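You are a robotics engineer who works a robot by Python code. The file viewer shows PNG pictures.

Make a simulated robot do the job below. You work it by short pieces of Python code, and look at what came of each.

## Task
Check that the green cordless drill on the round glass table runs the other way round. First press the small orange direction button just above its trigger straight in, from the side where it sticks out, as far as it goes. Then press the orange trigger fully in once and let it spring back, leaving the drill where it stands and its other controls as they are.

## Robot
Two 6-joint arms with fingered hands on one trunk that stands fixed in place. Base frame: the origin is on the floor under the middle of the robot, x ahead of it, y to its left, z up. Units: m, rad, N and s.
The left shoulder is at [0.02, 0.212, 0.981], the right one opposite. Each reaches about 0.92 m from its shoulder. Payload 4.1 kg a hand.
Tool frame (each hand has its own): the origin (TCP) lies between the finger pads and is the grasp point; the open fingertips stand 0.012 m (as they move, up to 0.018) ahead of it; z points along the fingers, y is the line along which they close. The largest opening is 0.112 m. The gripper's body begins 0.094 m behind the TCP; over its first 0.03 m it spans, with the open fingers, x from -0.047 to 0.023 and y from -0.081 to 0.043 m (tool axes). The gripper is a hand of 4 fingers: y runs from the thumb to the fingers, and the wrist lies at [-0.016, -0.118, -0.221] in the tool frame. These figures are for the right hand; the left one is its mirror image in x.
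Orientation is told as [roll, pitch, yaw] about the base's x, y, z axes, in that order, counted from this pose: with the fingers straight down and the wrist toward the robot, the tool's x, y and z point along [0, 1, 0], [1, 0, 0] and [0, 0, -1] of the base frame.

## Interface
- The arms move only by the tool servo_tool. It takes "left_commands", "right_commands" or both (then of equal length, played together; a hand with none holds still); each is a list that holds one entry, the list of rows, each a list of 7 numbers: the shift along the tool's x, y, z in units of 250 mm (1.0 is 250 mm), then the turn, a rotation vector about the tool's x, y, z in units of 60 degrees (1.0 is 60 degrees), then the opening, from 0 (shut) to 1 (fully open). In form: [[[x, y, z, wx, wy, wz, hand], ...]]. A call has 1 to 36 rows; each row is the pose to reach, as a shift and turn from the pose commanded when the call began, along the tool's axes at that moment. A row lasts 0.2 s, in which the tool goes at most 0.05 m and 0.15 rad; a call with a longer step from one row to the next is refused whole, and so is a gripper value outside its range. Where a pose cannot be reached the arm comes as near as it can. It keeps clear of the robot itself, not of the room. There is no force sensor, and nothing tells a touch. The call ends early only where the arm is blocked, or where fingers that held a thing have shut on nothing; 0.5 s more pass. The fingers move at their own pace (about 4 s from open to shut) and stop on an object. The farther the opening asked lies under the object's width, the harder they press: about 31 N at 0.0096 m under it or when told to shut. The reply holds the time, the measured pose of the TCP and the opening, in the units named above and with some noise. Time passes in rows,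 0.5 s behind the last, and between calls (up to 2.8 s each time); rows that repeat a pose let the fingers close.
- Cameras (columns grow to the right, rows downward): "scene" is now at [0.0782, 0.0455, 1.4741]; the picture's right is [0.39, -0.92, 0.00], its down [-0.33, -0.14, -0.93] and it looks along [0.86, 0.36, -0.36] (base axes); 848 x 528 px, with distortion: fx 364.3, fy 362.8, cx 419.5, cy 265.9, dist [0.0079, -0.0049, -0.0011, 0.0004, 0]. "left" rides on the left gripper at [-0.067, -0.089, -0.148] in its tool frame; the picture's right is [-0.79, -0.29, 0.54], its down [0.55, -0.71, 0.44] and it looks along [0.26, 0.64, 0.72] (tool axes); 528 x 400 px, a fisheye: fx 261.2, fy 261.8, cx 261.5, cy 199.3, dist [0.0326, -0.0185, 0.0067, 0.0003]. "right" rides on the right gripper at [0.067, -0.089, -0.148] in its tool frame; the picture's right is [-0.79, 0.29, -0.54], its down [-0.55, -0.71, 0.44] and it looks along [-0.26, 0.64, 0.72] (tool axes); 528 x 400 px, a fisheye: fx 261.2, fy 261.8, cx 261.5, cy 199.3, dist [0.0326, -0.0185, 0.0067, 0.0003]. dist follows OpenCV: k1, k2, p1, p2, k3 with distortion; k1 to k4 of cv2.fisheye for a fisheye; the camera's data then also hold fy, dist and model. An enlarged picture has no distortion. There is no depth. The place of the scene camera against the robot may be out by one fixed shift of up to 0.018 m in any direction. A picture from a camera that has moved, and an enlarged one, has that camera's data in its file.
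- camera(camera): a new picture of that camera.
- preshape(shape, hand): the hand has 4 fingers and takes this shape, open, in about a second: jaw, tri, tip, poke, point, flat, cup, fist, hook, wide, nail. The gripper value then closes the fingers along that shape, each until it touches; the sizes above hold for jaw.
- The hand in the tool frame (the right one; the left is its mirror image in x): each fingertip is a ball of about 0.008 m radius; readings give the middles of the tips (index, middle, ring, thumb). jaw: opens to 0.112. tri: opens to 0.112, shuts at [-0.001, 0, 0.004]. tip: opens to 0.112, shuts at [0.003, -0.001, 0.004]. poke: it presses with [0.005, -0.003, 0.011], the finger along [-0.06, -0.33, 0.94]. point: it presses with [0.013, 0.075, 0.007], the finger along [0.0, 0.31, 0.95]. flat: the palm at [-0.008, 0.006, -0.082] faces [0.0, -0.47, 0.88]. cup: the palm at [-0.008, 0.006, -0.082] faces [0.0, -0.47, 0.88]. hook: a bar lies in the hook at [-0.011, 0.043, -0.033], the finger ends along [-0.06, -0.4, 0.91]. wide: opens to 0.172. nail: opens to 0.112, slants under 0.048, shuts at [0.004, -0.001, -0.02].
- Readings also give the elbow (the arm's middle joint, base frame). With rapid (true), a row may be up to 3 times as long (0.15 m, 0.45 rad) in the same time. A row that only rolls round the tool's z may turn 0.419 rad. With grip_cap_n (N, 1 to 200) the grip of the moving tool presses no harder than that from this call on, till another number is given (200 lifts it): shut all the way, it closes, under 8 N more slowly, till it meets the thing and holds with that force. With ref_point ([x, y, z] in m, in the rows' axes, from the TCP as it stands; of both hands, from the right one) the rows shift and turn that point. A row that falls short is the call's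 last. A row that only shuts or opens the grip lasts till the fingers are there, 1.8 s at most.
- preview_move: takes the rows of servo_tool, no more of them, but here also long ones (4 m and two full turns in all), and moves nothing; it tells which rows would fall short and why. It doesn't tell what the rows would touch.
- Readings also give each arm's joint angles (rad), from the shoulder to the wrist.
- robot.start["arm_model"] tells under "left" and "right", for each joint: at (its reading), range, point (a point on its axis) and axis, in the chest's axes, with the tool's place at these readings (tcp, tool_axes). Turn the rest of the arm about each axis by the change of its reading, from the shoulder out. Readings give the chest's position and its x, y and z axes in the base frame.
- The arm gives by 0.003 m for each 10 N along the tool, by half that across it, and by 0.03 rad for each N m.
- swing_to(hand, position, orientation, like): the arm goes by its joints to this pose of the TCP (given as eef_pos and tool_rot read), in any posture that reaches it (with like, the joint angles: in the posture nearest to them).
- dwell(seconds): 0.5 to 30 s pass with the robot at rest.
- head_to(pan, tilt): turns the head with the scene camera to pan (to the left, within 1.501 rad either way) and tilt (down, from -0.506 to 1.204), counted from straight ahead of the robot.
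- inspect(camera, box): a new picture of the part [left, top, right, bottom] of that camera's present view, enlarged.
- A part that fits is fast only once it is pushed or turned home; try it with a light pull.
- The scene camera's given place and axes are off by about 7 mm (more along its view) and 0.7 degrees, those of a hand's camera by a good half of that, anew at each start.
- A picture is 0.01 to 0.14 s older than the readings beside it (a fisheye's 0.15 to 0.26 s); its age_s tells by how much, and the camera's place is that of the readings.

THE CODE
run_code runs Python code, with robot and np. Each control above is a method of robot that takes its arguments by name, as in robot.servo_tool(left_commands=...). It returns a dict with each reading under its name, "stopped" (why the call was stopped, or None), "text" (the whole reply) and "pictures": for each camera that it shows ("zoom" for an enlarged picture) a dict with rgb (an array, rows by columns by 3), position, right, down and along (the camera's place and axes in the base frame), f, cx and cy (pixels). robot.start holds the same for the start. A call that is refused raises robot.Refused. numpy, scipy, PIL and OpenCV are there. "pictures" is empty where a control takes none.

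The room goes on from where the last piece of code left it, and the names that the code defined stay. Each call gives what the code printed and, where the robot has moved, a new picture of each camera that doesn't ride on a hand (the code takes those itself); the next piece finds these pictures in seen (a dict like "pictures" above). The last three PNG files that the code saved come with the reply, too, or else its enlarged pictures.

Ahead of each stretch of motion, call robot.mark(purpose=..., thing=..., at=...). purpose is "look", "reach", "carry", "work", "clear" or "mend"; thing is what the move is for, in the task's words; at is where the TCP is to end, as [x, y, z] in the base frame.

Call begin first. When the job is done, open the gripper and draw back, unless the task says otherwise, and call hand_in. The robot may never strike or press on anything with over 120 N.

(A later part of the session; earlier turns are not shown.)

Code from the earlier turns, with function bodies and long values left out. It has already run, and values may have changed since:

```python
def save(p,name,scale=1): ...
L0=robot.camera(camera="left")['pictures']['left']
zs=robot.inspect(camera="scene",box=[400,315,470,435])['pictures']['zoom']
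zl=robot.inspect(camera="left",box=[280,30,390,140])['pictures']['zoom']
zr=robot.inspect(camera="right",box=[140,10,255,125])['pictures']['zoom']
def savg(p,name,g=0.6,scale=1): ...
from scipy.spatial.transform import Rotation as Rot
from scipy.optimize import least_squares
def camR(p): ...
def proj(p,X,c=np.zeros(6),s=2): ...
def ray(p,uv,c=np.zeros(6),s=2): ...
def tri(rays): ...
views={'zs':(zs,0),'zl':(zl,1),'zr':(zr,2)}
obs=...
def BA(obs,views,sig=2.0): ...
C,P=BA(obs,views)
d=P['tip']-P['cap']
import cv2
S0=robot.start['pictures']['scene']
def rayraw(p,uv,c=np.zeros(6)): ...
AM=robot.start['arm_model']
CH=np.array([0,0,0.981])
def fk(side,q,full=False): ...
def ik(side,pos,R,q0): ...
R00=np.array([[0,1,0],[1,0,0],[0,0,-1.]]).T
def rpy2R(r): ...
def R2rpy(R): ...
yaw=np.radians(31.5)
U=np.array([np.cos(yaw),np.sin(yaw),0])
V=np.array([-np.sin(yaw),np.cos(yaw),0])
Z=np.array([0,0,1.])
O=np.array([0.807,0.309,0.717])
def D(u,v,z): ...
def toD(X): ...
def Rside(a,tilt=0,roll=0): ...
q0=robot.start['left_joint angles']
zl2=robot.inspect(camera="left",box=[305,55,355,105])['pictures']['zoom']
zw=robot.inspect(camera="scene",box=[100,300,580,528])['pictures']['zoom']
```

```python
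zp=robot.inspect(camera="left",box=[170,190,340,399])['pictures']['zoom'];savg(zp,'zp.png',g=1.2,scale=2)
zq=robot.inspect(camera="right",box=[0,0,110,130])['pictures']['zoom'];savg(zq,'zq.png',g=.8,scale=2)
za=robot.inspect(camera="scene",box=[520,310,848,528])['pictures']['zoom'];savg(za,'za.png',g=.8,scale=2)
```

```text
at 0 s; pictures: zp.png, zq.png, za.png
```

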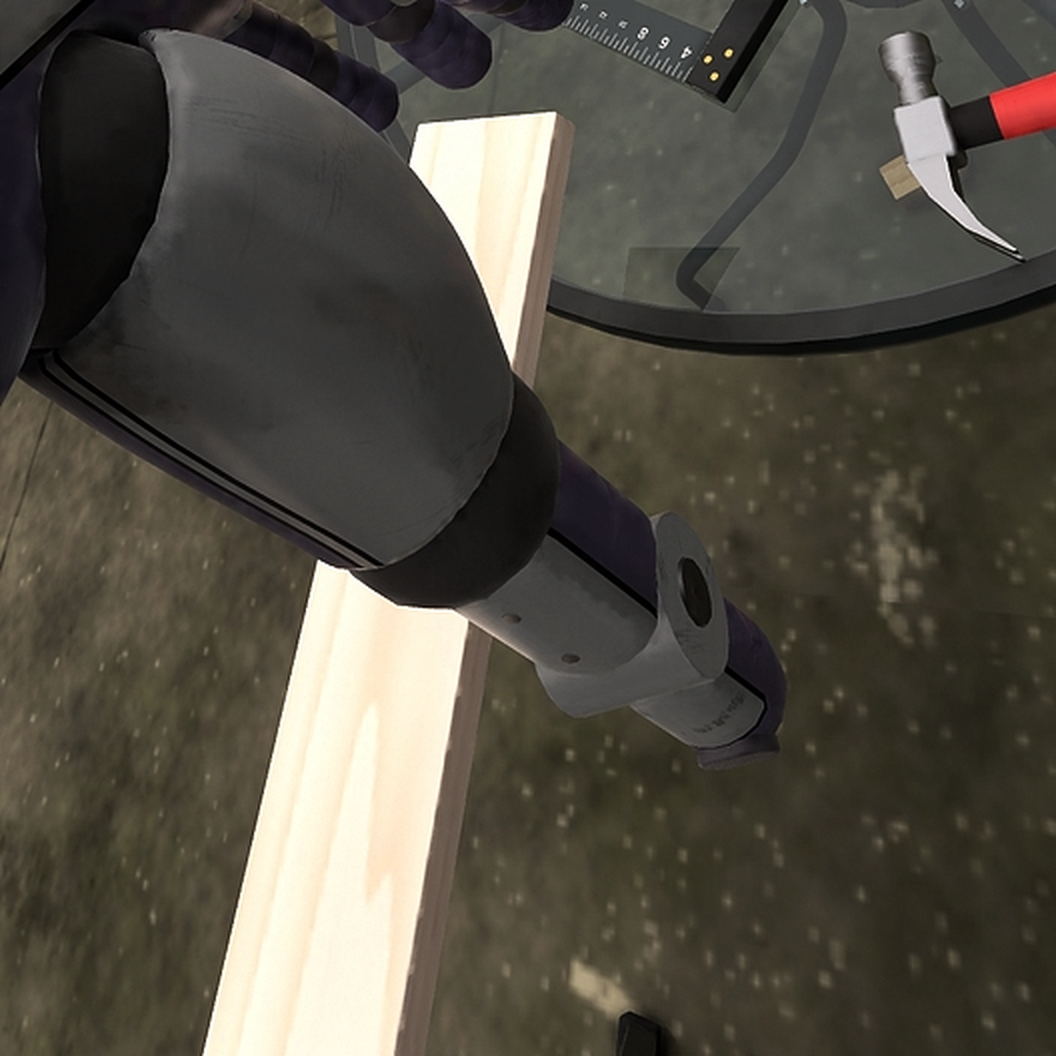

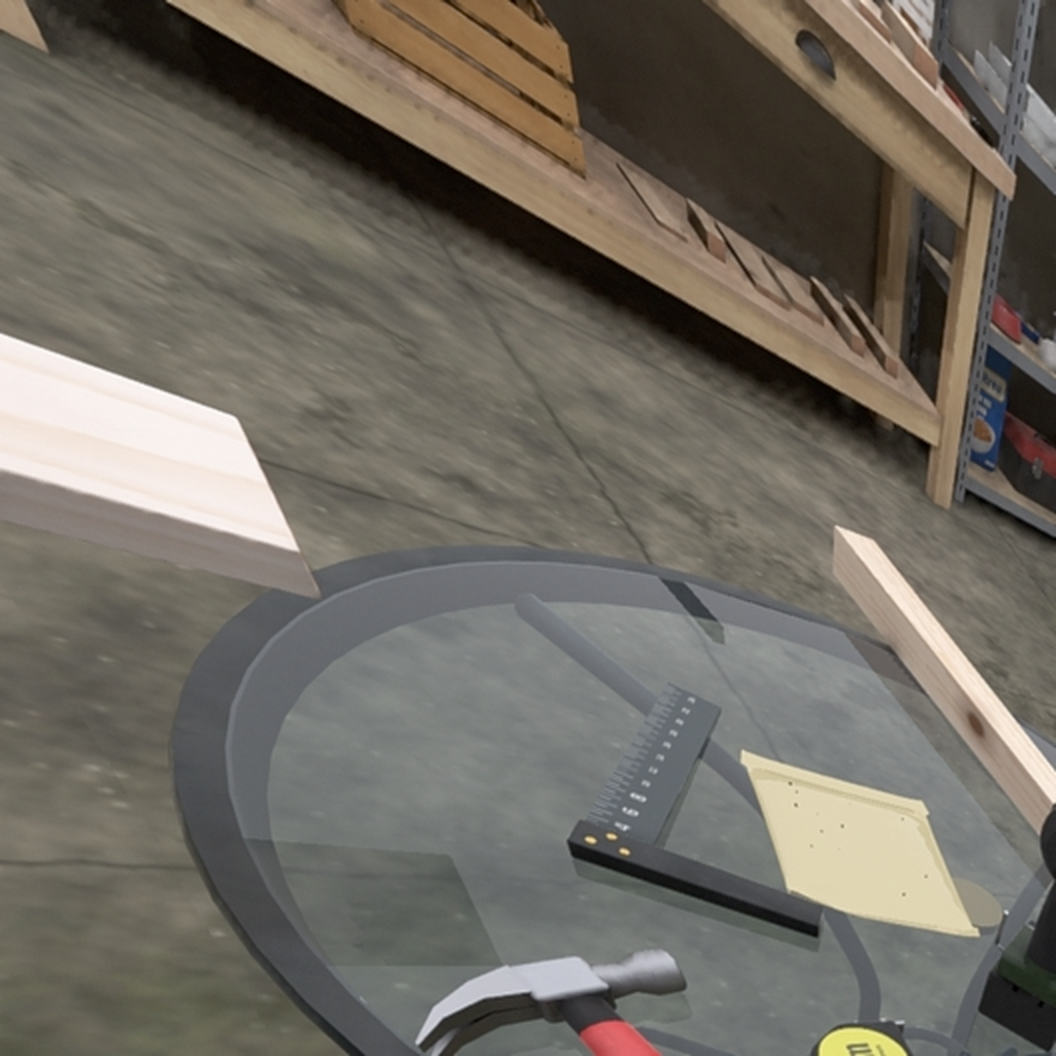

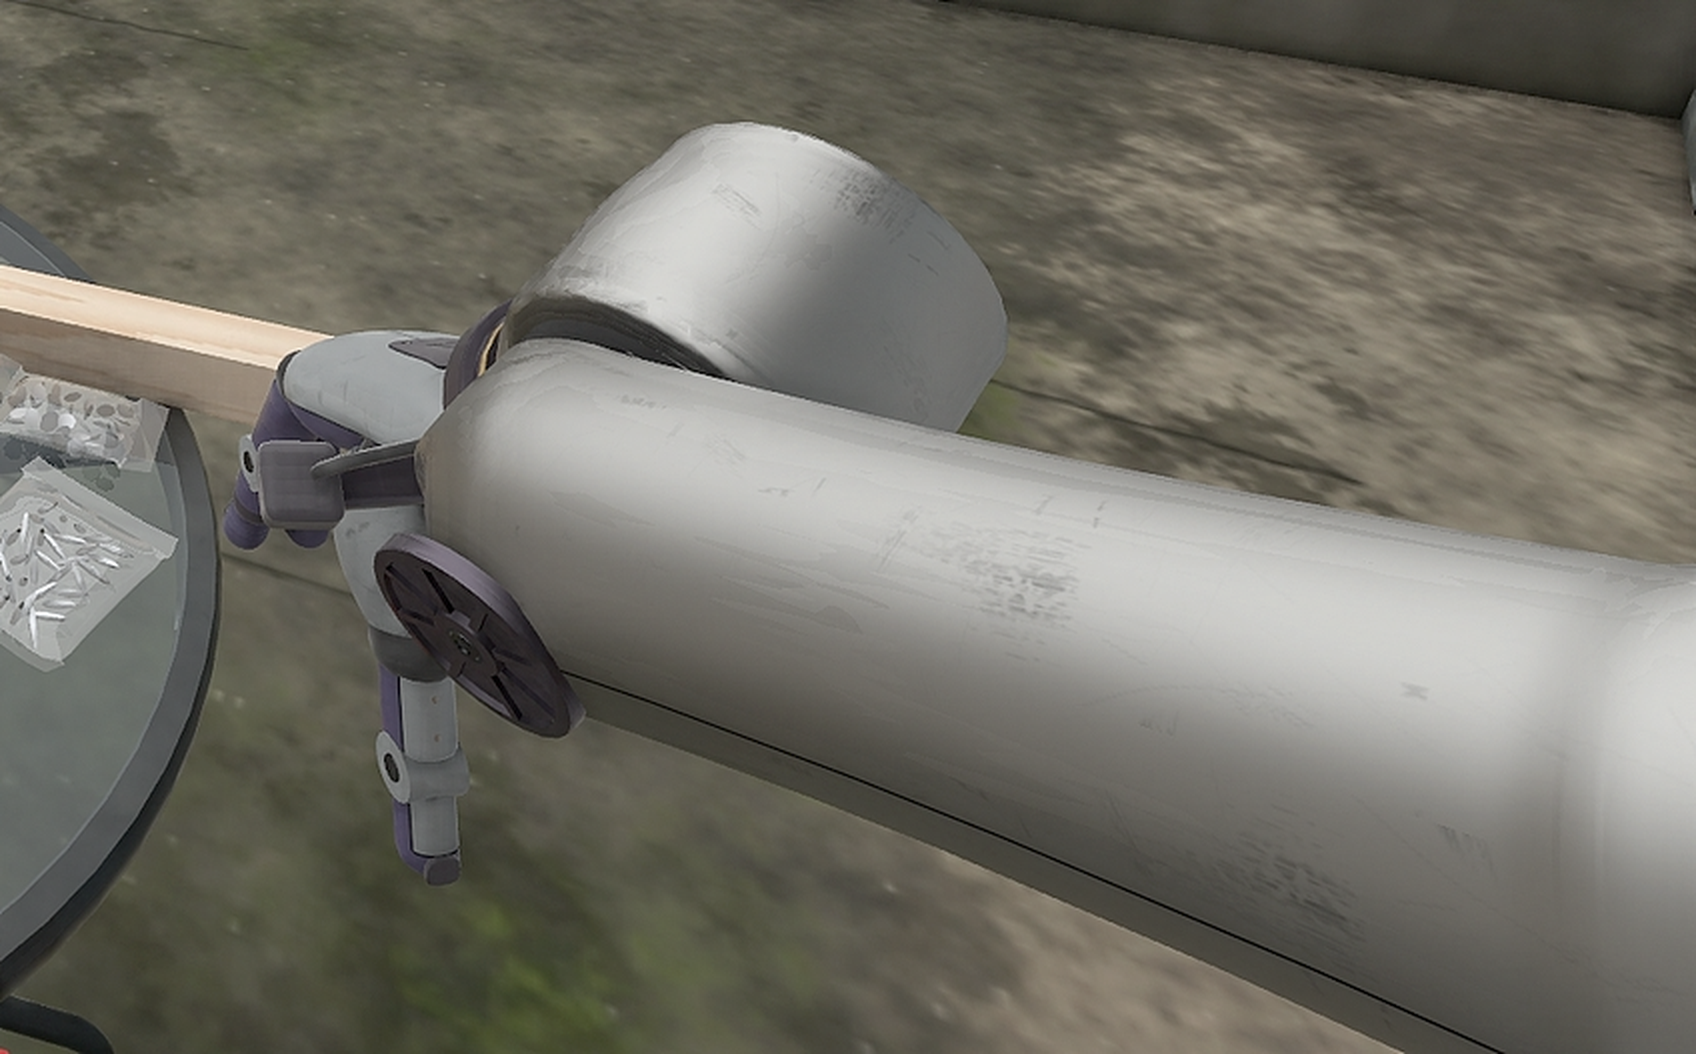

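```python
views.update({'zw':(zw,0),'zp':(zp,1),'zq':(zq,2),'zl2':(zl2,1),'za':(za,0)})
obs.update({
'plR':{'zw':(669,702),'zp':(555,112),'zq':(299,552)},
'plRb':{'zw':(673,727),'zp':(574,126),'zq':(320,599)},
'plL':{'zp':(417,125),'zq':(236,417)},
'rv1':{'zw':(800,780),'zp':(714,76),'zq':(591,840)},
'rv2':{'zw':(808,764),'zp':(708,59),'zq':(612,836)},
'rv3':{'zw':(824,769),'zp':(728,53),'zq':(625,851)},
'beam':{'zw':(688,324),'zq':(836,527)},
'beam2':{'zw':(713,307),'zq':(874,541)},
})
obs['knot']['zq']=(975,723);obs['knot']['zw']=(907,389)
C,P=BA(obs,views)
for n in P: print(n,toD(P[n]))
# plank edge line: planes from left and right cams
def plane(v,a,b):
    o,d1=ray(views[v][0],a,C[views[v][1]]);_,d2=ray(views[v][0],b,C[views[v][1]]);n=np.cross(d1,d2);return o,n/np.linalg.norm(n)
def hit(r,o,n): return r[0]+r[1]*((o-r[0])@n)/(r[1]@n)
o,n=plane('zq',(299,552),(0,470))
for uv in ((555,112),(515,370),(393,1055)): print(hit(ray(zp,uv,C[1]),o,n))
# arm points in the scene picture
for side,p in (('left',zw),('right',za)):
    t,R,pts=fk(side,robot.start[side+'_joint angles'],True)
    print(side,proj(p,pts[5],C[0]),proj(p,pts[6],C[0]),proj(p,pts[4],C[0]),'px/m',2*p['f']/((pts[5]-p['position'])@p['along']))
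    R=rpy2R(robot.start[side+'_tool_rot']);t=np.array(robot.start[side+'_eef_pos'])
    print(proj(p,t+np.array(robot.start[side+'_fingertips'])@R.T,C[0]))
```

```text
bRL [0.7911 0.3377 0.7115] [0.7882 0.3389 0.7169] [0.0079 0.0046 0.0091] [[-0.0, -1.0], [1.0, 2.0], [1.0, -0.0]]
bRR [0.829  0.278  0.7112] [0.8241 0.279  0.7185] [0.0085 0.004  0.0092] [[-2.0, -0.0], [0.0, -1.0], [0.0, 1.0]]
nL [0.8004 0.317  0.7622] [0.7975 0.3181 0.7673] [0.0078 0.0042 0.0081] [[-1.0, 0.0], [1.0, 1.0], [1.0, -1.0]]
nR [0.8133 0.2969 0.7618] [0.8097 0.2979 0.7675] [0.008  0.004  0.0081] [[-1.0, 0.0], [0.0, 0.0], [1.0, -0.0]]
fRL [0.7912 0.3332 0.7661] [0.7888 0.3344 0.7707] [0.0076 0.0044 0.008 ] [[1.0, 1.0], [0.0, 1.0], [1.0, -2.0]]
fRR [0.8242 0.2809 0.7665] [0.8201 0.2819 0.7723] [0.0082 0.0039 0.0081] [[-1.0, -0.0], [-0.0, -1.0], [-1.0, 1.0]]
sRL [0.833  0.3329 0.94  ] [0.8327 0.3346 0.9422] [0.0077 0.0041 0.0053] [[0.0, 1.0], [-1.0, -0.0], [0.0, -0.0]]
sRR [0.8413 0.3205 0.9399] [0.8407 0.3221 0.9422] [0.0078 0.004  0.0053] [[-1.0, -1.0], [0.0, -1.0], [-1.0, 1.0]]
sFL [0.8582 0.3488 0.9422] [0.8582 0.3506 0.9442] [0.0082 0.0043 0.0054] [[-1.0, 1.0], [-1.0, -1.0], [-0.0, 1.0]]
sFR [0.8666 0.3368 0.942 ] [0.8663 0.3385 0.9442] [0.0083 0.0042 0.0054] [[-1.0, -1.0], [1.0, 1.0], [1.0, -0.0]]
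tip [1.0188 0.437  0.8967] [1.0038 0.4337 0.9117] [0.0121 0.006  0.0068] [[-0.0, -1.0], [1.0, 1.0]]
ring [1.0046 0.4269 0.8959] [0.9879 0.4232 0.9119] [0.0116 0.0058 0.0067] [[-0.0, -0.0], [0.0, 0.0]]
cap [0.7866 0.2952 0.9116] [0.7853 0.2963 0.9144] [0.007  0.0036 0.0055] [[5.0, 2.0], [-2.0, -0.0], [-0.0, -1.0]]
btn [0.8572 0.3658 0.8554] [0.8284 0.3601 0.8828] [0.0084 0.0045 0.0065] [[-0.0, -0.0], [0.0, 0.0]]
e1 [0.8268 0.5302 0.7498] [0.8472 0.5558 0.7325] [0.0095 0.0081 0.0096] [[0.0, -1.0], [-0.0, 0.0]]
e2 [0.8241 0.4801 0.7309] [0.825  0.4831 0.7329] [0.0088 0.0067 0.0092] [[0.0, 0.0], [-0.0, 0.0], [-1.0, -0.0]]
e3 [0.7731 0.4419 0.7488] [0.79   0.4624 0.7325] [0.0082 0.0064 0.0091] [[0.0, -0.0], [-0.0, 0.0]]
knot [0.9911 0.6619 0.766 ] [1.0254 0.7    0.7448] [0.0137 0.0115 0.0105] [[-0.0, 1.0], [1.0, -1.0], [0.0, 1.0], [-1.0, -0.0]]
three [0.9065 0.3784 0.9356] [0.9072 0.3805 0.9375] [0.0091 0.0048 0.0056] [[-1.0, -1.0], [1.0, 0.0], [-0.0, 0.0]]
clip [0.7933 0.3459 0.8181] [0.7919 0.3474 0.8215] [0.0075 0.0044 0.0071] [[1.0, -0.0], [0.0, 1.0], [0.0, -1.0]]
X [0.9597 0.2944 0.7378] [0.9537 0.2953 0.745 ] [0.0112 0.0044 0.0093] [[2.0, 2.0], [-2.0, -2.0], [-1.0, -0.0]]
plR [0.5343 0.5526 0.8469] [0.5361 0.5575 0.8463] [0.0044 0.0072 0.0071] [[0.0, 0.0], [-0.0, -0.0], [-0.0, -0.0]]
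plRb [0.5335 0.5522 0.8285] [0.5353 0.5572 0.8279] [0.0044 0.0073 0.0074] [[-0.0, -1.0], [0.0, 0.0], [-0.0, 0.0]]
plL [0.5519 0.6552 0.8464] [0.5502 0.6522 0.8452] [0.0049 0.0094 0.0077] [[-0.0, -1.0], [-1.0, 1.0]]
rv1 [0.5991 0.5166 0.7303] [0.6004 0.5203 0.7309] [0.0053 0.007  0.009 ] [[1.0, -0.0], [-0.0, 0.0], [-0.0, 0.0]]
rv2 [0.6116 0.5194 0.7312] [0.6129 0.5232 0.7316] [0.0055 0.007  0.009 ] [[-0.0, -0.0], [-0.0, -0.0], [-0.0, 0.0]]
rv3 [0.6128 0.5068 0.7304] [0.614  0.5103 0.7311] [0.0055 0.0068 0.009 ] [[0.0, 0.0], [-0.0, -0.0], [-0.0, 0.0]]
beam [0.9959 0.931  0.7771] [1.0279 0.98   0.7596] [0.0156 0.0188 0.0117] [[-0.0, 0.0], [0.0, -0.0]]
beam2 [1.0369 0.9308 0.7771] [1.0732 0.9831 0.7579] [0.0169 0.0193 0.0119] [[0.0, -1.0], [-1.0, 1.0]]
[[ 0.0033  0.002  -0.0015  0.0123 -0.0057  0.0154]
 [-0.0008 -0.0012 -0.0006  0.002   0.0032  0.0032]
 [-0.0011  0.0007  0.0003 -0.0005 -0.     -0.0092]]
bRL [-0.0004  0.0353 -0.0001]
bRR [-0.0011 -0.0345  0.0015]
nL [-0.0033  0.0127  0.0503]
nR [-0.0035 -0.0108  0.0505]
fRL [-0.0022  0.0312  0.0537]
fRR [-0.0029 -0.03    0.0553]
sRL [0.0352 0.0084 0.2252]
sRR [ 0.0356 -0.0064  0.2252]
sFL [0.0654 0.0087 0.2272]
sFR [ 0.066  -0.0059  0.2272]
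tip [0.233  0.0035 0.1947]
ring [0.214  0.0029 0.1949]
cap [-0.0251  0.0004  0.1974]
btn [0.045  0.0324 0.1658]
e1 [0.1632 0.1894 0.0155]
e2 [0.1063 0.1391 0.0159]
e3 [0.0656 0.1397 0.0155]
knot [0.3905 0.2193 0.0278]
three [0.1228 0.0086 0.2205]
clip [0.0072 0.0406 0.1045]
X [ 0.1179 -0.0883  0.028 ]
plR [-0.1011  0.3535  0.1293]
plRb [-0.102   0.3536  0.1109]
plL [-0.0396  0.4268  0.1282]
rv1 [-0.0658  0.2881  0.0139]
rv2 [-0.0535  0.2841  0.0146]
rv3 [-0.0594  0.2725  0.0141]
beam [0.5389 0.4567 0.0426]
beam2 [0.5792 0.4357 0.0409]
[0.5358 0.5574 0.8464]
[0.4077 0.572  0.8481]
[0.1689 0.6113 0.8446]
left [226.4607 325.7934] [371.9574 420.7582] [-1648.6546  1120.3902] px/m 4098.38591658409
[[698.482  566.3996]
 [648.8971 564.7846]
 [592.0992 558.5305]
 [550.5571 813.7603]]
right [750.4902 327.3988] [605.101  403.3675] [2040.7422  960.8329] px/m 4499.702110097055
[[248.2458 521.9675]
 [307.041  521.6596]
 [372.0342 510.3467]
 [432.5627 837.6252]]
at 0 s; pictures: none, as the robot has not moved
```

```python
TIP=np.array([-0.005,-0.003,0.011])
def armcheck(q):
    t,R,pts=fk('left',q,True)
    w=pts[5];ax=R@np.array([0,.6,.8])
    q2=np.array(q,float);q2[5]+=0.01;a6=Rot.from_matrix(fk('left',q2)[1]@R.T).as_rotvec()/0.01
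    def dpl(p):
        a=np.array([0.536,0.557,0.846]);e1=np.array([-0.989,0.147,0]);e2=np.array([0.147,0.989,0])
        l=np.array([(p-a)@e1,(p-a)@e2,p[2]-a[2]]);return np.linalg.norm(l-np.clip(l,[0,0,-.02],[2,.1,0]))
    return dict(tcp=t,tD=toD(t),w=w,disc=w-0.11*a6,plank=round(min(dpl(w),dpl(w-0.05*ax),dpl(w+0.07*ax))-0.05,3))
Rb=Rside(19.4,tilt=5,roll=15)
print('finger dir',np.array([U,V,Z])@Rb@np.array([.06,-.33,.94]))
pre=D(.046,.085,.163)-Rb@TIP
qpre,e=ik('left',pre,Rb,[0.4,1.1,0,1.2,-.6,-.9,1.6]);print(qpre,e)
for s in np.linspace(0,1,11): print(armcheck(np.array(q0)*(1-s)+qpre*s))
print('cam',toD(pre+Rb@np.array([-0.067,-0.089,-0.148])))
```

```text
finger dir [-0.0146 -0.9874 -0.1448]
[ 0.3554  0.9998  0.      1.3199 -0.5679 -0.5489  1.701 ] 7.33825518559853e-09
{'tcp': array([0.3612, 0.3861, 1.0931]), 'tD': array([-0.3398,  0.2987,  0.3761]), 'w': array([0.2462, 0.356 , 1.3147]), 'disc': array([0.2151, 0.2624, 1.2661]), 'plank': np.float64(0.418)}
{'tcp': array([0.4219, 0.3731, 1.089 ]), 'tD': array([-0.2949,  0.2559,  0.372 ]), 'w': array([0.2918, 0.3617, 1.3039]), 'disc': array([0.2611, 0.266 , 1.2593]), 'plank': np.float64(0.405)}
{'tcp': array([0.4816, 0.363 , 1.0805]), 'tD': array([-0.2493,  0.2161,  0.3635]), 'w': array([0.3365, 0.3691, 1.2859]), 'disc': array([0.3067, 0.2713, 1.2454]), 'plank': np.float64(0.386)}
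{'tcp': array([0.5392, 0.3563, 1.0678]), 'tD': array([-0.2036,  0.1802,  0.3508]), 'w': array([0.3795, 0.3783, 1.2608]), 'disc': array([0.351 , 0.2784, 1.2246]), 'plank': np.float64(0.361)}
{'tcp': array([0.5937, 0.3533, 1.0509]), 'tD': array([-0.1587,  0.1493,  0.3339]), 'w': array([0.4195, 0.3889, 1.2288]), 'disc': array([0.3929, 0.287 , 1.197 ]), 'plank': np.float64(0.329)}
{'tcp': array([0.6439, 0.3544, 1.0301]), 'tD': array([-0.1154,  0.124 ,  0.3131]), 'w': array([0.4557, 0.4007, 1.1904]), 'disc': array([0.4314, 0.297 , 1.1629]), 'plank': np.float64(0.291)}
{'tcp': array([0.6887, 0.3596, 1.0055]), 'tD': array([-0.0744,  0.1049,  0.2885]), 'w': array([0.4871, 0.4133, 1.146 ]), 'disc': array([0.4657, 0.3079, 1.1229]), 'plank': np.float64(0.25)}
{'tcp': array([0.7271, 0.3686, 0.9775]), 'tD': array([-0.037 ,  0.0926,  0.2605]), 'w': array([0.513 , 0.4261, 1.0963]), 'disc': array([0.4948, 0.3193, 1.0776]), 'plank': np.float64(0.208)}
{'tcp': array([0.758 , 0.3812, 0.9464]), 'tD': array([-0.0041,  0.0872,  0.2294]), 'w': array([0.5326, 0.4387, 1.042 ]), 'disc': array([0.5182, 0.3306, 1.0276]), 'plank': np.float64(0.166)}
{'tcp': array([0.7805, 0.3967, 0.9125]), 'tD': array([0.0232, 0.0886, 0.1955]), 'w': array([0.5454, 0.4504, 0.9839]), 'disc': array([0.5353, 0.3413, 0.9737]), 'plank': np.float64(0.125)}
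{'tcp': array([0.7939, 0.4144, 0.8764]), 'tD': array([0.0439, 0.0967, 0.1594]), 'w': array([0.5511, 0.4605, 0.923 ]), 'disc': array([0.5456, 0.3508, 0.9169]), 'plank': np.float64(0.074)}
cam [-0.0673  0.1977  0.2678]
at 0 s; pictures: none, as the robot has not moved
```

```python
robot.mark(purpose="reach",thing="orange direction button of the green cordless drill",at=pre.tolist())
r=robot.preshape(shape="poke",hand="left");print(r['text'])
r=robot.swing_to(hand="left",position=pre.tolist(),orientation=R2rpy(Rb).tolist(),like=qpre.tolist());print(r['text'])
L1=robot.camera(camera="left")['pictures']['left'];savg(L1,'L1.png',g=.8,scale=2)
```

```text
t: 1.6
left_eef_pos: [0.3618, 0.3859, 1.0927]
left_tool_rot: [0.001, -0.002, 0.394]
left_finger_gap: 0.0001
left_shape: poke
left_fingertips: [[-0.0045, -0.0086, -0.0002], [0.0104, -0.0138, -0.0311], [0.0281, -0.0179, -0.0355], [-0.0176, 0.0028, -0.0385]]
left_joint angles: [-0.096, -0.284, 0.0, 2.157, -0.834, 0.82, 0.827]
left_elbow: [-0.0487, 0.3458, 1.3223]
right_eef_pos: [0.57, -0.0007, 1.0011]
right_tool_rot: [0.001, 0.0, 0.396]
right_finger_gap: 0.1116
right_shape: jaw
right_fingertips: [[0.0112, 0.063, 0.0034], [-0.0107, 0.0641, 0.0046], [-0.0338, 0.0643, -0.0001], [-0.0007, -0.0641, 0.0019]]
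right_joint angles: [-0.557, 0.571, 0.0, 1.695, -0.764, 0.513, 0.661]
right_elbow: [0.2153, -0.199, 1.2975]
chest position: [0.0003, 0.0008, 0.9812]
chest axes: [[1.0, 0.0, 0.0], [0.0, 1.0, 0.0], [0.0, 0.0, 1.0]]
head pan, tilt: [0.398, 0.368]
t: 4.8
left_eef_pos: [0.7944, 0.4144, 0.875]
left_tool_rot: [-1.394, 0.218, 0.92]
left_finger_gap: 0.0001
left_shape: poke
left_fingertips: [[-0.0061, -0.0029, 0.0012], [0.011, -0.0157, -0.0346], [0.0271, -0.0221, -0.0447], [-0.0069, -0.0039, -0.0452]]
left_joint angles: [0.354, 1.0, 0.0, 1.318, -0.565, -0.543, 1.7]
left_elbow: [0.3311, 0.3783, 1.101]
right_eef_pos: [0.57, -0.0008, 1.0011]
right_tool_rot: [0.001, 0.0, 0.396]
right_finger_gap: 0.1115
right_shape: jaw
right_fingertips: [[0.0112, 0.063, 0.0034], [-0.0107, 0.0641, 0.0046], [-0.0338, 0.0643, -0.0001], [-0.0007, -0.0641, 0.0019]]
right_joint angles: [-0.557, 0.571, 0.0, 1.695, -0.764, 0.513, 0.661]
right_elbow: [0.2153, -0.199, 1.2975]
chest position: [0.0003, 0.0008, 0.9812]
chest axes: [[1.0, 0.0, 0.0], [0.0, 1.0, 0.0], [0.0, 0.0, 1.0]]
head pan, tilt: [0.398, 0.368]
at 5 s; pictures: scene, L1.png
```

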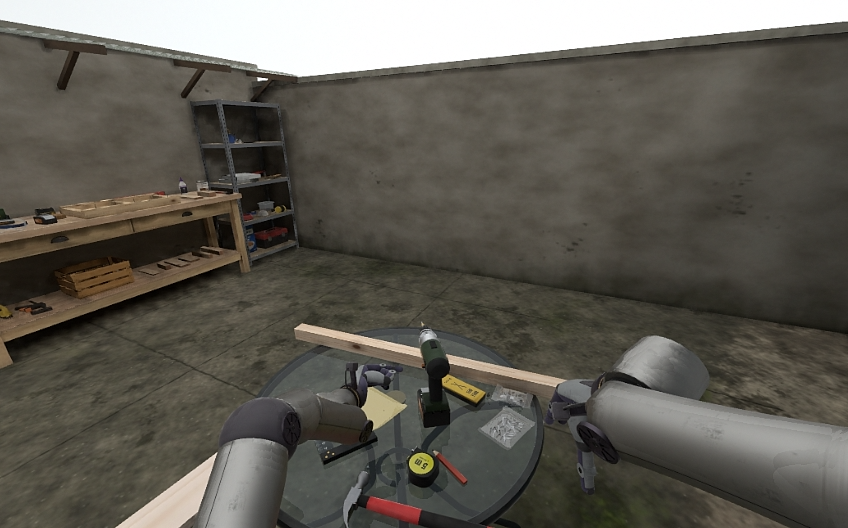

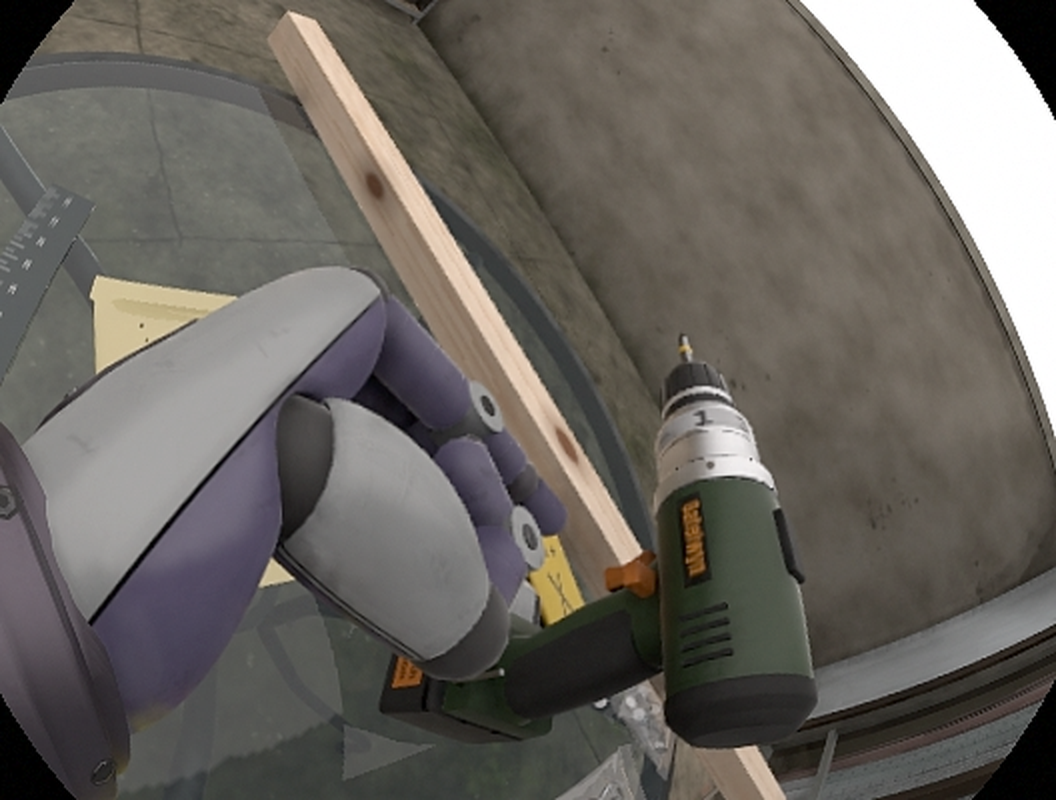

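```python
a1=robot.inspect(camera="left",box=[245,235,365,355])['pictures']['zoom'];savg(a1,'a1.png',scale=2)
a2=robot.inspect(camera="left",box=[185,155,415,385])['pictures']['zoom'];savg(a2,'a2.png',scale=2)
rr=robot.inspect(camera="scene",box=[360,335,470,420]);s1=rr['pictures']['zoom'];savg(s1,'s1.png',scale=2)
print(rr['text'])
for p in (a1,a2,s1): print({k:v for k,v in p.items() if k!='rgb'})
```

```text
6.17 times; it has an f, cx and cy of its own
{'position': array([0.647 , 0.4411, 0.9864]), 'right': array([ 0.4524, -0.5088,  0.7325]), 'down': array([-0.2375, -0.8603, -0.4511]), 'along': array([ 0.8596,  0.0301, -0.51  ]), 'f': 923.6, 'cx': 78.3, 'cy': -127.2, 'age_s': 0.21}
{'position': array([0.647 , 0.4411, 0.9864]), 'right': array([ 0.4524, -0.5088,  0.7325]), 'down': array([-0.2375, -0.8603, -0.4511]), 'along': array([ 0.8596,  0.0301, -0.51  ]), 'f': 450.2, 'cx': 162.2, 'cy': 86.3, 'age_s': 0.21}
{'position': array([0.0782, 0.0455, 1.4741]), 'right': array([ 0.3872, -0.922 ,  0.    ]), 'down': array([-0.3324, -0.1396, -0.9328]), 'along': array([ 0.86  ,  0.3612, -0.3605]), 'f': 2249.0, 'cx': 451.8, 'cy': -428.6, 'age_s': 0.049}
at 5 s; pictures: a1.png, a2.png, s1.png
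```

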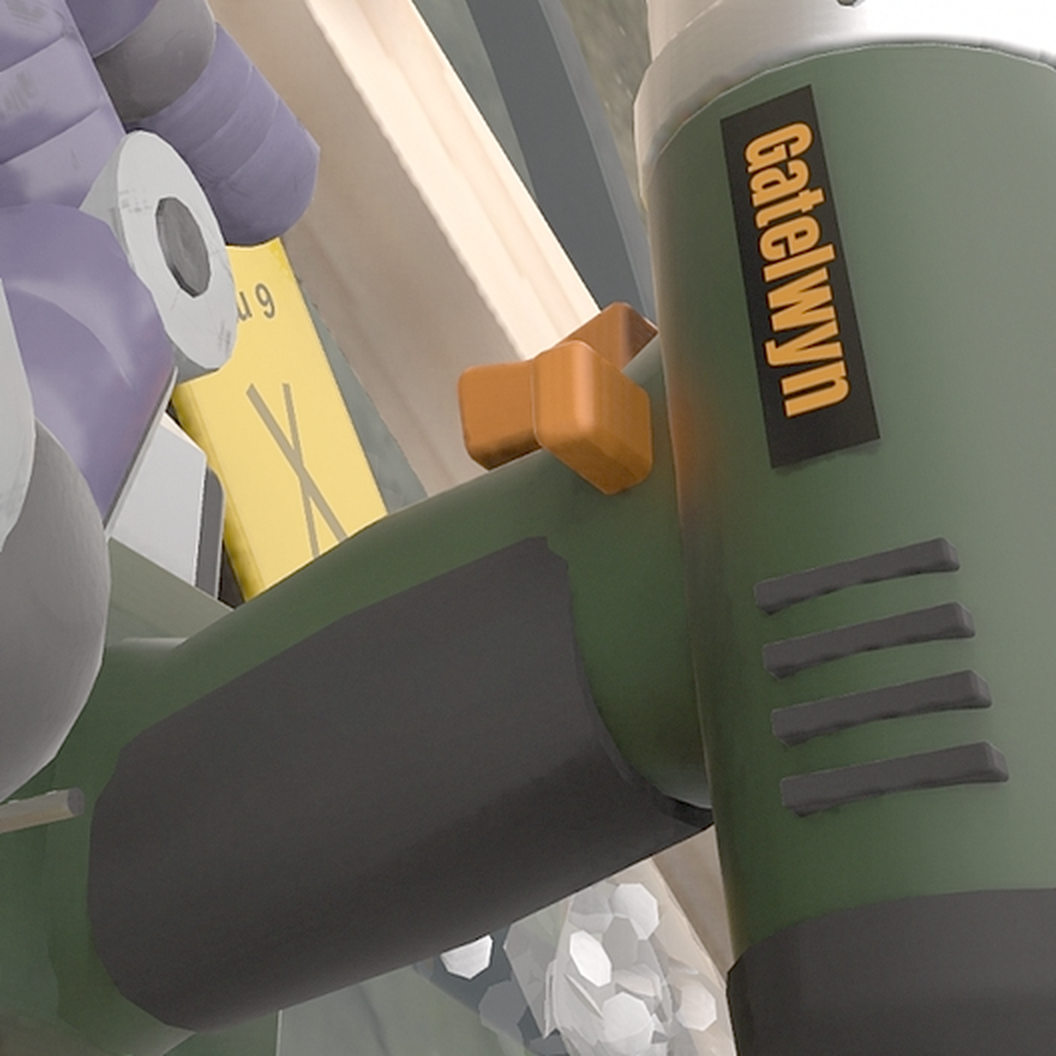

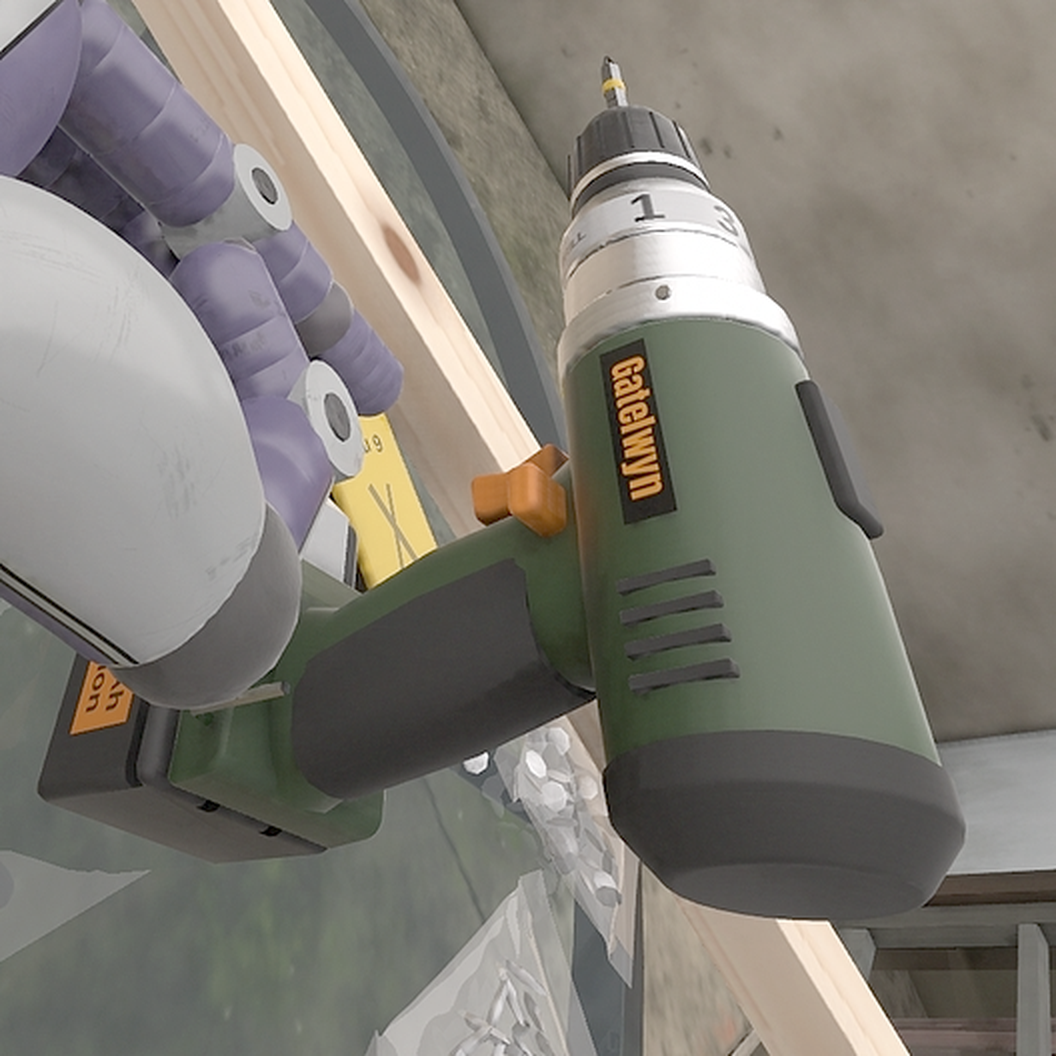

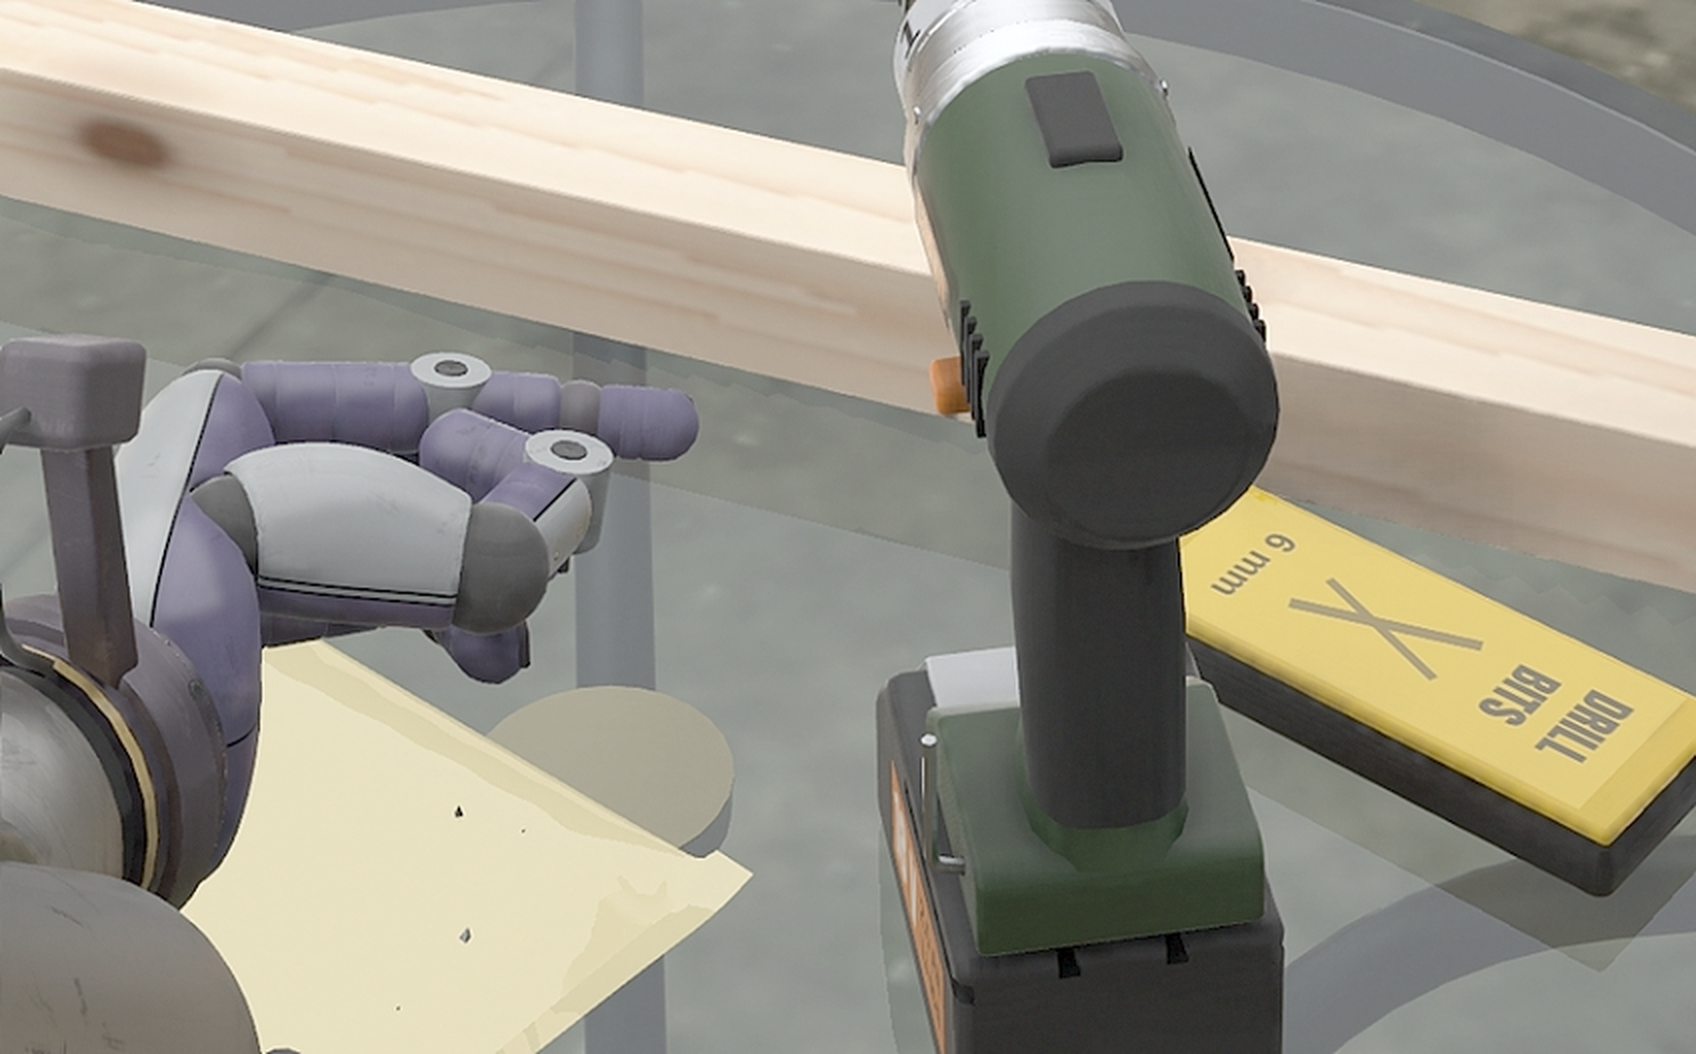

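```python
views.update({'a1':(a1,1),'a2':(a2,1),'s1':(s1,0)})
obs['btn']={'s1':(934,388),'zl2':(447,543),'a1':(559,392)}
obs['tip']['a2']=(607,59);obs['ring']['a2']=(613,87);obs['bRL']['a2']=(39,795)
obs['nL']['a2']=(209,805);obs['nR']['a2']=(270,831);obs['clip']['a2']=(285,688);obs['clip']['s1']=(929,740);obs['clip']['zl2']=(701,991)
obs['three']['a2']=(727,217);obs['fRL']['a2']=(171,780)
obs['X']['a1']=(290,462);obs['X']['s1']=(1383,628)
obs['screw']={'a2':(663,292),'zl2':(188,205),'s1':(918,118),'zr':(663,217)}
obs['one']={'a2':(648,207),'zl':(229,385),'s1':(909,35)}
obs['knot2']={'a2':(402,253),'zr':(820,625)}
obs['vent1']={'a1':(950,548),'zl2':(488,338),'s1':(965,303)}
obs['vent4']={'a1':(998,756),'zl2':(579,367),'s1':(983,355)}
obs['ftip']={'a1':(248,172),'s1':(662,424)}
obs['pin1']={'a2':(264,185),'s1':(451,368)}
obs['pin2']={'a2':(337,416),'s1':(568,450)}
del obs['cap']
known={}
def tipsW(r,side='left'):
    return np.array(r[side+'_eef_pos'])+np.array(r[side+'_fingertips'])@rpy2R(r[side+'_tool_rot']).T
known['ftip']=tipsW(r)[0]
def BA(obs,views,sig=2.0,show=None):
    names=[n for n in obs if len(obs[n])>=2]
    X0=np.array([tri([ray(views[v][0],uv) for v,uv in obs[n].items()])[0] for n in names])
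    pr=np.array([[.009,.009,.011,.009,.009,.009],[.003,.003,.004,.005,.005,.005],[.003,.003,.004,.005,.005,.005]])
    def res(x):
        C=x[:18].reshape(3,6);X=x[18:].reshape(-1,3);o=[(C/pr).ravel()]
        for i,n in enumerate(names):
            for v,uv in obs[n].items():
                o.append((proj(views[v][0],X[i],C[views[v][1]])-uv)/(sig*(2 if v=='a1' else 1)))
            if n in known:o.append((X[i]-known[n])/0.001)
        return np.concatenate(o)
    s=least_squares(res,np.r_[np.zeros(18),X0.ravel()],loss='soft_l1',f_scale=2)
    C=s.x[:18].reshape(3,6);X=s.x[18:].reshape(-1,3)
    cov=np.linalg.inv(s.jac.T@s.jac); sd=np.sqrt(np.diag(cov))[18:].reshape(-1,3)
    for i,n in enumerate(names):
        if show is None or n in show: print(n,toD(X[i]),sd[i],[np.round(proj(views[v][0],X[i],C[views[v][1]])-uv,0).tolist() for v,uv in obs[n].items()])
    print(C)
    return C,dict(zip(names,X))
C,P=BA(obs,views)
print('tip reading',toD(known['ftip']))
for a,b in (('bRL','bRR'),('nL','nR'),('fRL','fRR')):
    d=P[a]-P[b];print(np.linalg.norm(d),np.degrees(np.arctan2(d[1],d[0]))-90)
d=P['tip']-(P['nL']+P['nR'])/2;print(d,np.degrees(np.arctan2(d[1],d[0])))
```

```text
bRL [ 0.0041  0.0359 -0.0049] [0.0015 0.0011 0.0015] [[1.0, -0.0], [4.0, 1.0], [-1.0, -2.0], [0.0, -1.0]]
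bRR [ 0.006  -0.0347 -0.0058] [0.0021 0.0012 0.0021] [[-1.0, 1.0], [-0.0, -1.0], [0.0, 1.0]]
nL [0.0033 0.013  0.0439] [0.0015 0.001  0.0014] [[-0.0, 1.0], [0.0, 0.0], [1.0, -1.0], [0.0, -0.0]]
nR [ 0.0033 -0.0108  0.0439] [0.0015 0.001  0.0014] [[-0.0, 2.0], [0.0, 0.0], [0.0, -1.0], [1.0, -0.0]]
fRL [0.0036 0.0315 0.0485] [0.0014 0.001  0.0013] [[2.0, 1.0], [1.0, -0.0], [1.0, -3.0], [-2.0, -0.0]]
fRR [ 0.004  -0.0301  0.0488] [0.002  0.0011 0.0019] [[-0.0, 1.0], [-1.0, -2.0], [-1.0, 1.0]]
sRL [0.042  0.0084 0.2207] [0.0017 0.001  0.0012] [[1.0, 2.0], [-1.0, -1.0], [0.0, -0.0]]
sRR [ 0.0423 -0.0066  0.2207] [0.0017 0.001  0.0012] [[-0.0, 0.0], [-1.0, -1.0], [-1.0, 1.0]]
sFL [0.0725 0.0087 0.2226] [0.0018 0.001  0.0012] [[-0.0, 1.0], [-1.0, -2.0], [-1.0, 1.0]]
sFR [ 0.0732 -0.006   0.2226] [0.0018 0.001  0.0012] [[-1.0, -0.0], [1.0, 0.0], [1.0, -0.0]]
tip [0.2381 0.0044 0.1909] [0.0028 0.001  0.0013] [[-0.0, 0.0], [1.0, -1.0], [-0.0, -1.0]]
ring [0.2204 0.0035 0.1905] [0.0026 0.0009 0.0012] [[-0.0, 1.0], [-0.0, -1.0], [-0.0, -0.0]]
btn [0.0518 0.0333 0.1609] [0.0014 0.0008 0.0011] [[-1.0, -1.0], [1.0, 1.0], [1.0, -3.0]]
e1 [0.1737 0.1917 0.0071] [0.0029 0.0025 0.0027] [[0.0, -1.0], [-1.0, 1.0]]
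e2 [0.1149 0.1405 0.0084] [0.0022 0.0016 0.002 ] [[1.0, 1.0], [-0.0, -0.0], [-1.0, -0.0]]
e3 [0.0741 0.1413 0.008 ] [0.0024 0.002  0.0024] [[-0.0, 0.0], [0.0, -0.0]]
knot [0.4063 0.2223 0.0176] [0.0048 0.004  0.0036] [[0.0, 0.0], [-0.0, -0.0], [-0.0, 1.0], [-0.0, -0.0]]
three [0.1297 0.0086 0.2161] [0.0016 0.0009 0.001 ] [[0.0, -1.0], [1.0, -1.0], [-1.0, -1.0], [-2.0, 1.0]]
clip [0.015  0.041  0.0981] [0.0013 0.0009 0.0011] [[1.0, -0.0], [-2.0, 2.0], [1.0, -1.0], [1.0, 0.0], [-0.0, 0.0], [1.0, 1.0]]
X [ 0.1407 -0.0923  0.0096] [0.0027 0.0011 0.0021] [[1.0, 0.0], [-15.0, 3.0], [2.0, 4.0], [4.0, 9.0], [-1.0, -1.0]]
plR [-0.0953  0.3563  0.1248] [0.0015 0.002  0.0019] [[0.0, 0.0], [-0.0, 0.0], [0.0, -0.0]]
plRb [-0.0962  0.3564  0.1062] [0.0016 0.0021 0.002 ] [[-0.0, -1.0], [0.0, 1.0], [0.0, 0.0]]
plL [-0.0327  0.4305  0.1233] [0.0018 0.003  0.0024] [[-0.0, -1.0], [-0.0, 0.0]]
rv1 [-0.0596  0.2907  0.0079] [0.0019 0.0023 0.0026] [[1.0, 0.0], [-0.0, 0.0], [-0.0, 0.0]]
rv2 [-0.0473  0.2867  0.0086] [0.002  0.0023 0.0027] [[-0.0, -0.0], [-0.0, -0.0], [-0.0, 0.0]]
rv3 [-0.0533  0.275   0.0081] [0.002  0.0022 0.0027] [[0.0, 0.0], [-0.0, -0.0], [-0.0, 0.0]]
beam [0.5585 0.4637 0.0319] [0.0077 0.0093 0.0055] [[-0.0, 0.0], [0.0, -0.0]]
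beam2 [0.5997 0.4424 0.0299] [0.0087 0.01   0.0059] [[0.0, -1.0], [-1.0, 1.0]]
screw [0.0938 0.0298 0.2027] [0.0014 0.0008 0.001 ] [[1.0, -1.0], [1.0, 1.0], [-2.0, -3.0], [-0.0, 1.0]]
one [0.1278 0.0264 0.202 ] [0.0017 0.0009 0.001 ] [[-1.0, -0.0], [0.0, -2.0], [-1.0, 1.0]]
knot2 [ 0.267  -0.0551  0.0375] [0.0033 0.0012 0.0021] [[-1.0, 1.0], [1.0, -1.0]]
vent1 [0.0254 0.0298 0.2003] [0.0012 0.0008 0.0009] [[1.0, 0.0], [-1.0, 0.0], [1.0, 0.0]]
vent4 [0.0073 0.0289 0.2003] [0.0012 0.0008 0.001 ] [[1.0, 0.0], [-1.0, 1.0], [1.0, -1.0]]
ftip [0.0435 0.093  0.1654] [0.0009 0.0008 0.0008] [[-4.0, 0.0], [0.0, -1.0]]
pin1 [0.0536 0.1368 0.1779] [0.0017 0.0009 0.0012] [[-0.0, 0.0], [-0.0, -0.0]]
pin2 [0.0174 0.1146 0.1805] [0.0013 0.0009 0.001 ] [[-0.0, 0.0], [0.0, -0.0]]
[[ 0.0047 -0.0005 -0.0001  0.0096 -0.0081  0.0168]
 [-0.0022 -0.0038  0.0025 -0.0022  0.0021  0.0058]
 [-0.002  -0.0012  0.0028 -0.0039  0.0001 -0.0081]]
tip reading [0.0437 0.0938 0.1643]
0.07059961707315222 33.045322976937484
0.023770103171440224 31.449337649874522
0.06164567547348932 31.80448744397893
[0.1985 0.1255 0.147 ] 32.30477312991141
at 5 s; pictures: none, as the robot has not moved
```

```python
def onv(p,uv,v,c=1): return toD(hit(ray(p,uv,C[c]),D(0,v,0),V))
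for n,uv,vs in (('trig low front',(463,371),(0.006,.009)),('trig low rear',(468,440),(.006,.009)),('trig mid',(530,360),(.006,.009)),('trig top front',(615,304),(.006,.009)),('trig top far',(655,326),(-.004,-.007)),
   ('btn c1',(532,355),(.0333,)),('btn c2',(580,342),(.0333,)),('btn c3',(537,440),(.0333,)),('btn c4',(590,428),(.0333,)),
   ('btn root low',(607,492),(.018,.015,.012)),('btn root up',(651,472),(.018,.015,.012)),
   ('h front',(490,470),(.005,)),('h front',(380,520),(.005,)),('h front',(240,607),(.005,)),
   ('h rear',(710,828),(-.006,)),('h rear',(570,900),(-.006,)),('h rear',(420,965),(-.006,)),('h rear',(200,1030),(-.006,)),
   ('rubber',(545,538),(.018,)),('rubber',(597,715),(.018,))):
    print(n,[onv(a1,uv,v) for v in vs])
b1=robot.inspect(camera="left",box=[285,258,345,318])['pictures']['zoom'];savg(b1,'b1.png',scale=2)
r1=robot.inspect(camera="right",box=[170,10,245,85])['pictures']['zoom'];savg(r1,'r1.png',scale=2)
```

```text
trig low front [array([0.0784, 0.006 , 0.1273]), array([0.0762, 0.009 , 0.1295])]
trig low rear [array([0.0678, 0.006 , 0.1281]), array([0.0658, 0.009 , 0.1302])]
trig mid [array([0.0766, 0.006 , 0.1386]), array([0.0744, 0.009 , 0.1406])]
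trig top front [array([0.0806, 0.006 , 0.1525]), array([0.0783, 0.009 , 0.1543])]
trig top far [array([ 0.0825, -0.004 ,  0.1524]), array([ 0.0847, -0.007 ,  0.1507])]
btn c1 [array([0.0573, 0.0333, 0.1572])]
btn c2 [array([0.0569, 0.0333, 0.1639])]
btn c3 [array([0.0466, 0.0333, 0.1574])]
btn c4 [array([0.0461, 0.0333, 0.1644])]
btn root low [array([0.0476, 0.018 , 0.1566]), array([0.0494, 0.015 , 0.1547]), array([0.0513, 0.012 , 0.1529])]
btn root up [array([0.0484, 0.018 , 0.1626]), array([0.0503, 0.015 , 0.1609]), array([0.0521, 0.012 , 0.1591])]
h front [array([0.0632, 0.005 , 0.1309])]
h front [array([0.0609, 0.005 , 0.1124])]
h front [array([0.0543, 0.005 , 0.0874])]
h rear [array([ 0.0199, -0.006 ,  0.152 ])]
h rear [array([ 0.015, -0.006,  0.133])]
h rear [array([ 0.0106, -0.006 ,  0.1113])]
h rear [array([ 0.0069, -0.006 ,  0.0761])]
rubber [array([0.0442, 0.018 , 0.1477])]
rubber [array([0.0231, 0.018 , 0.1534])]
at 5 s; pictures: b1.png, r1.png
```

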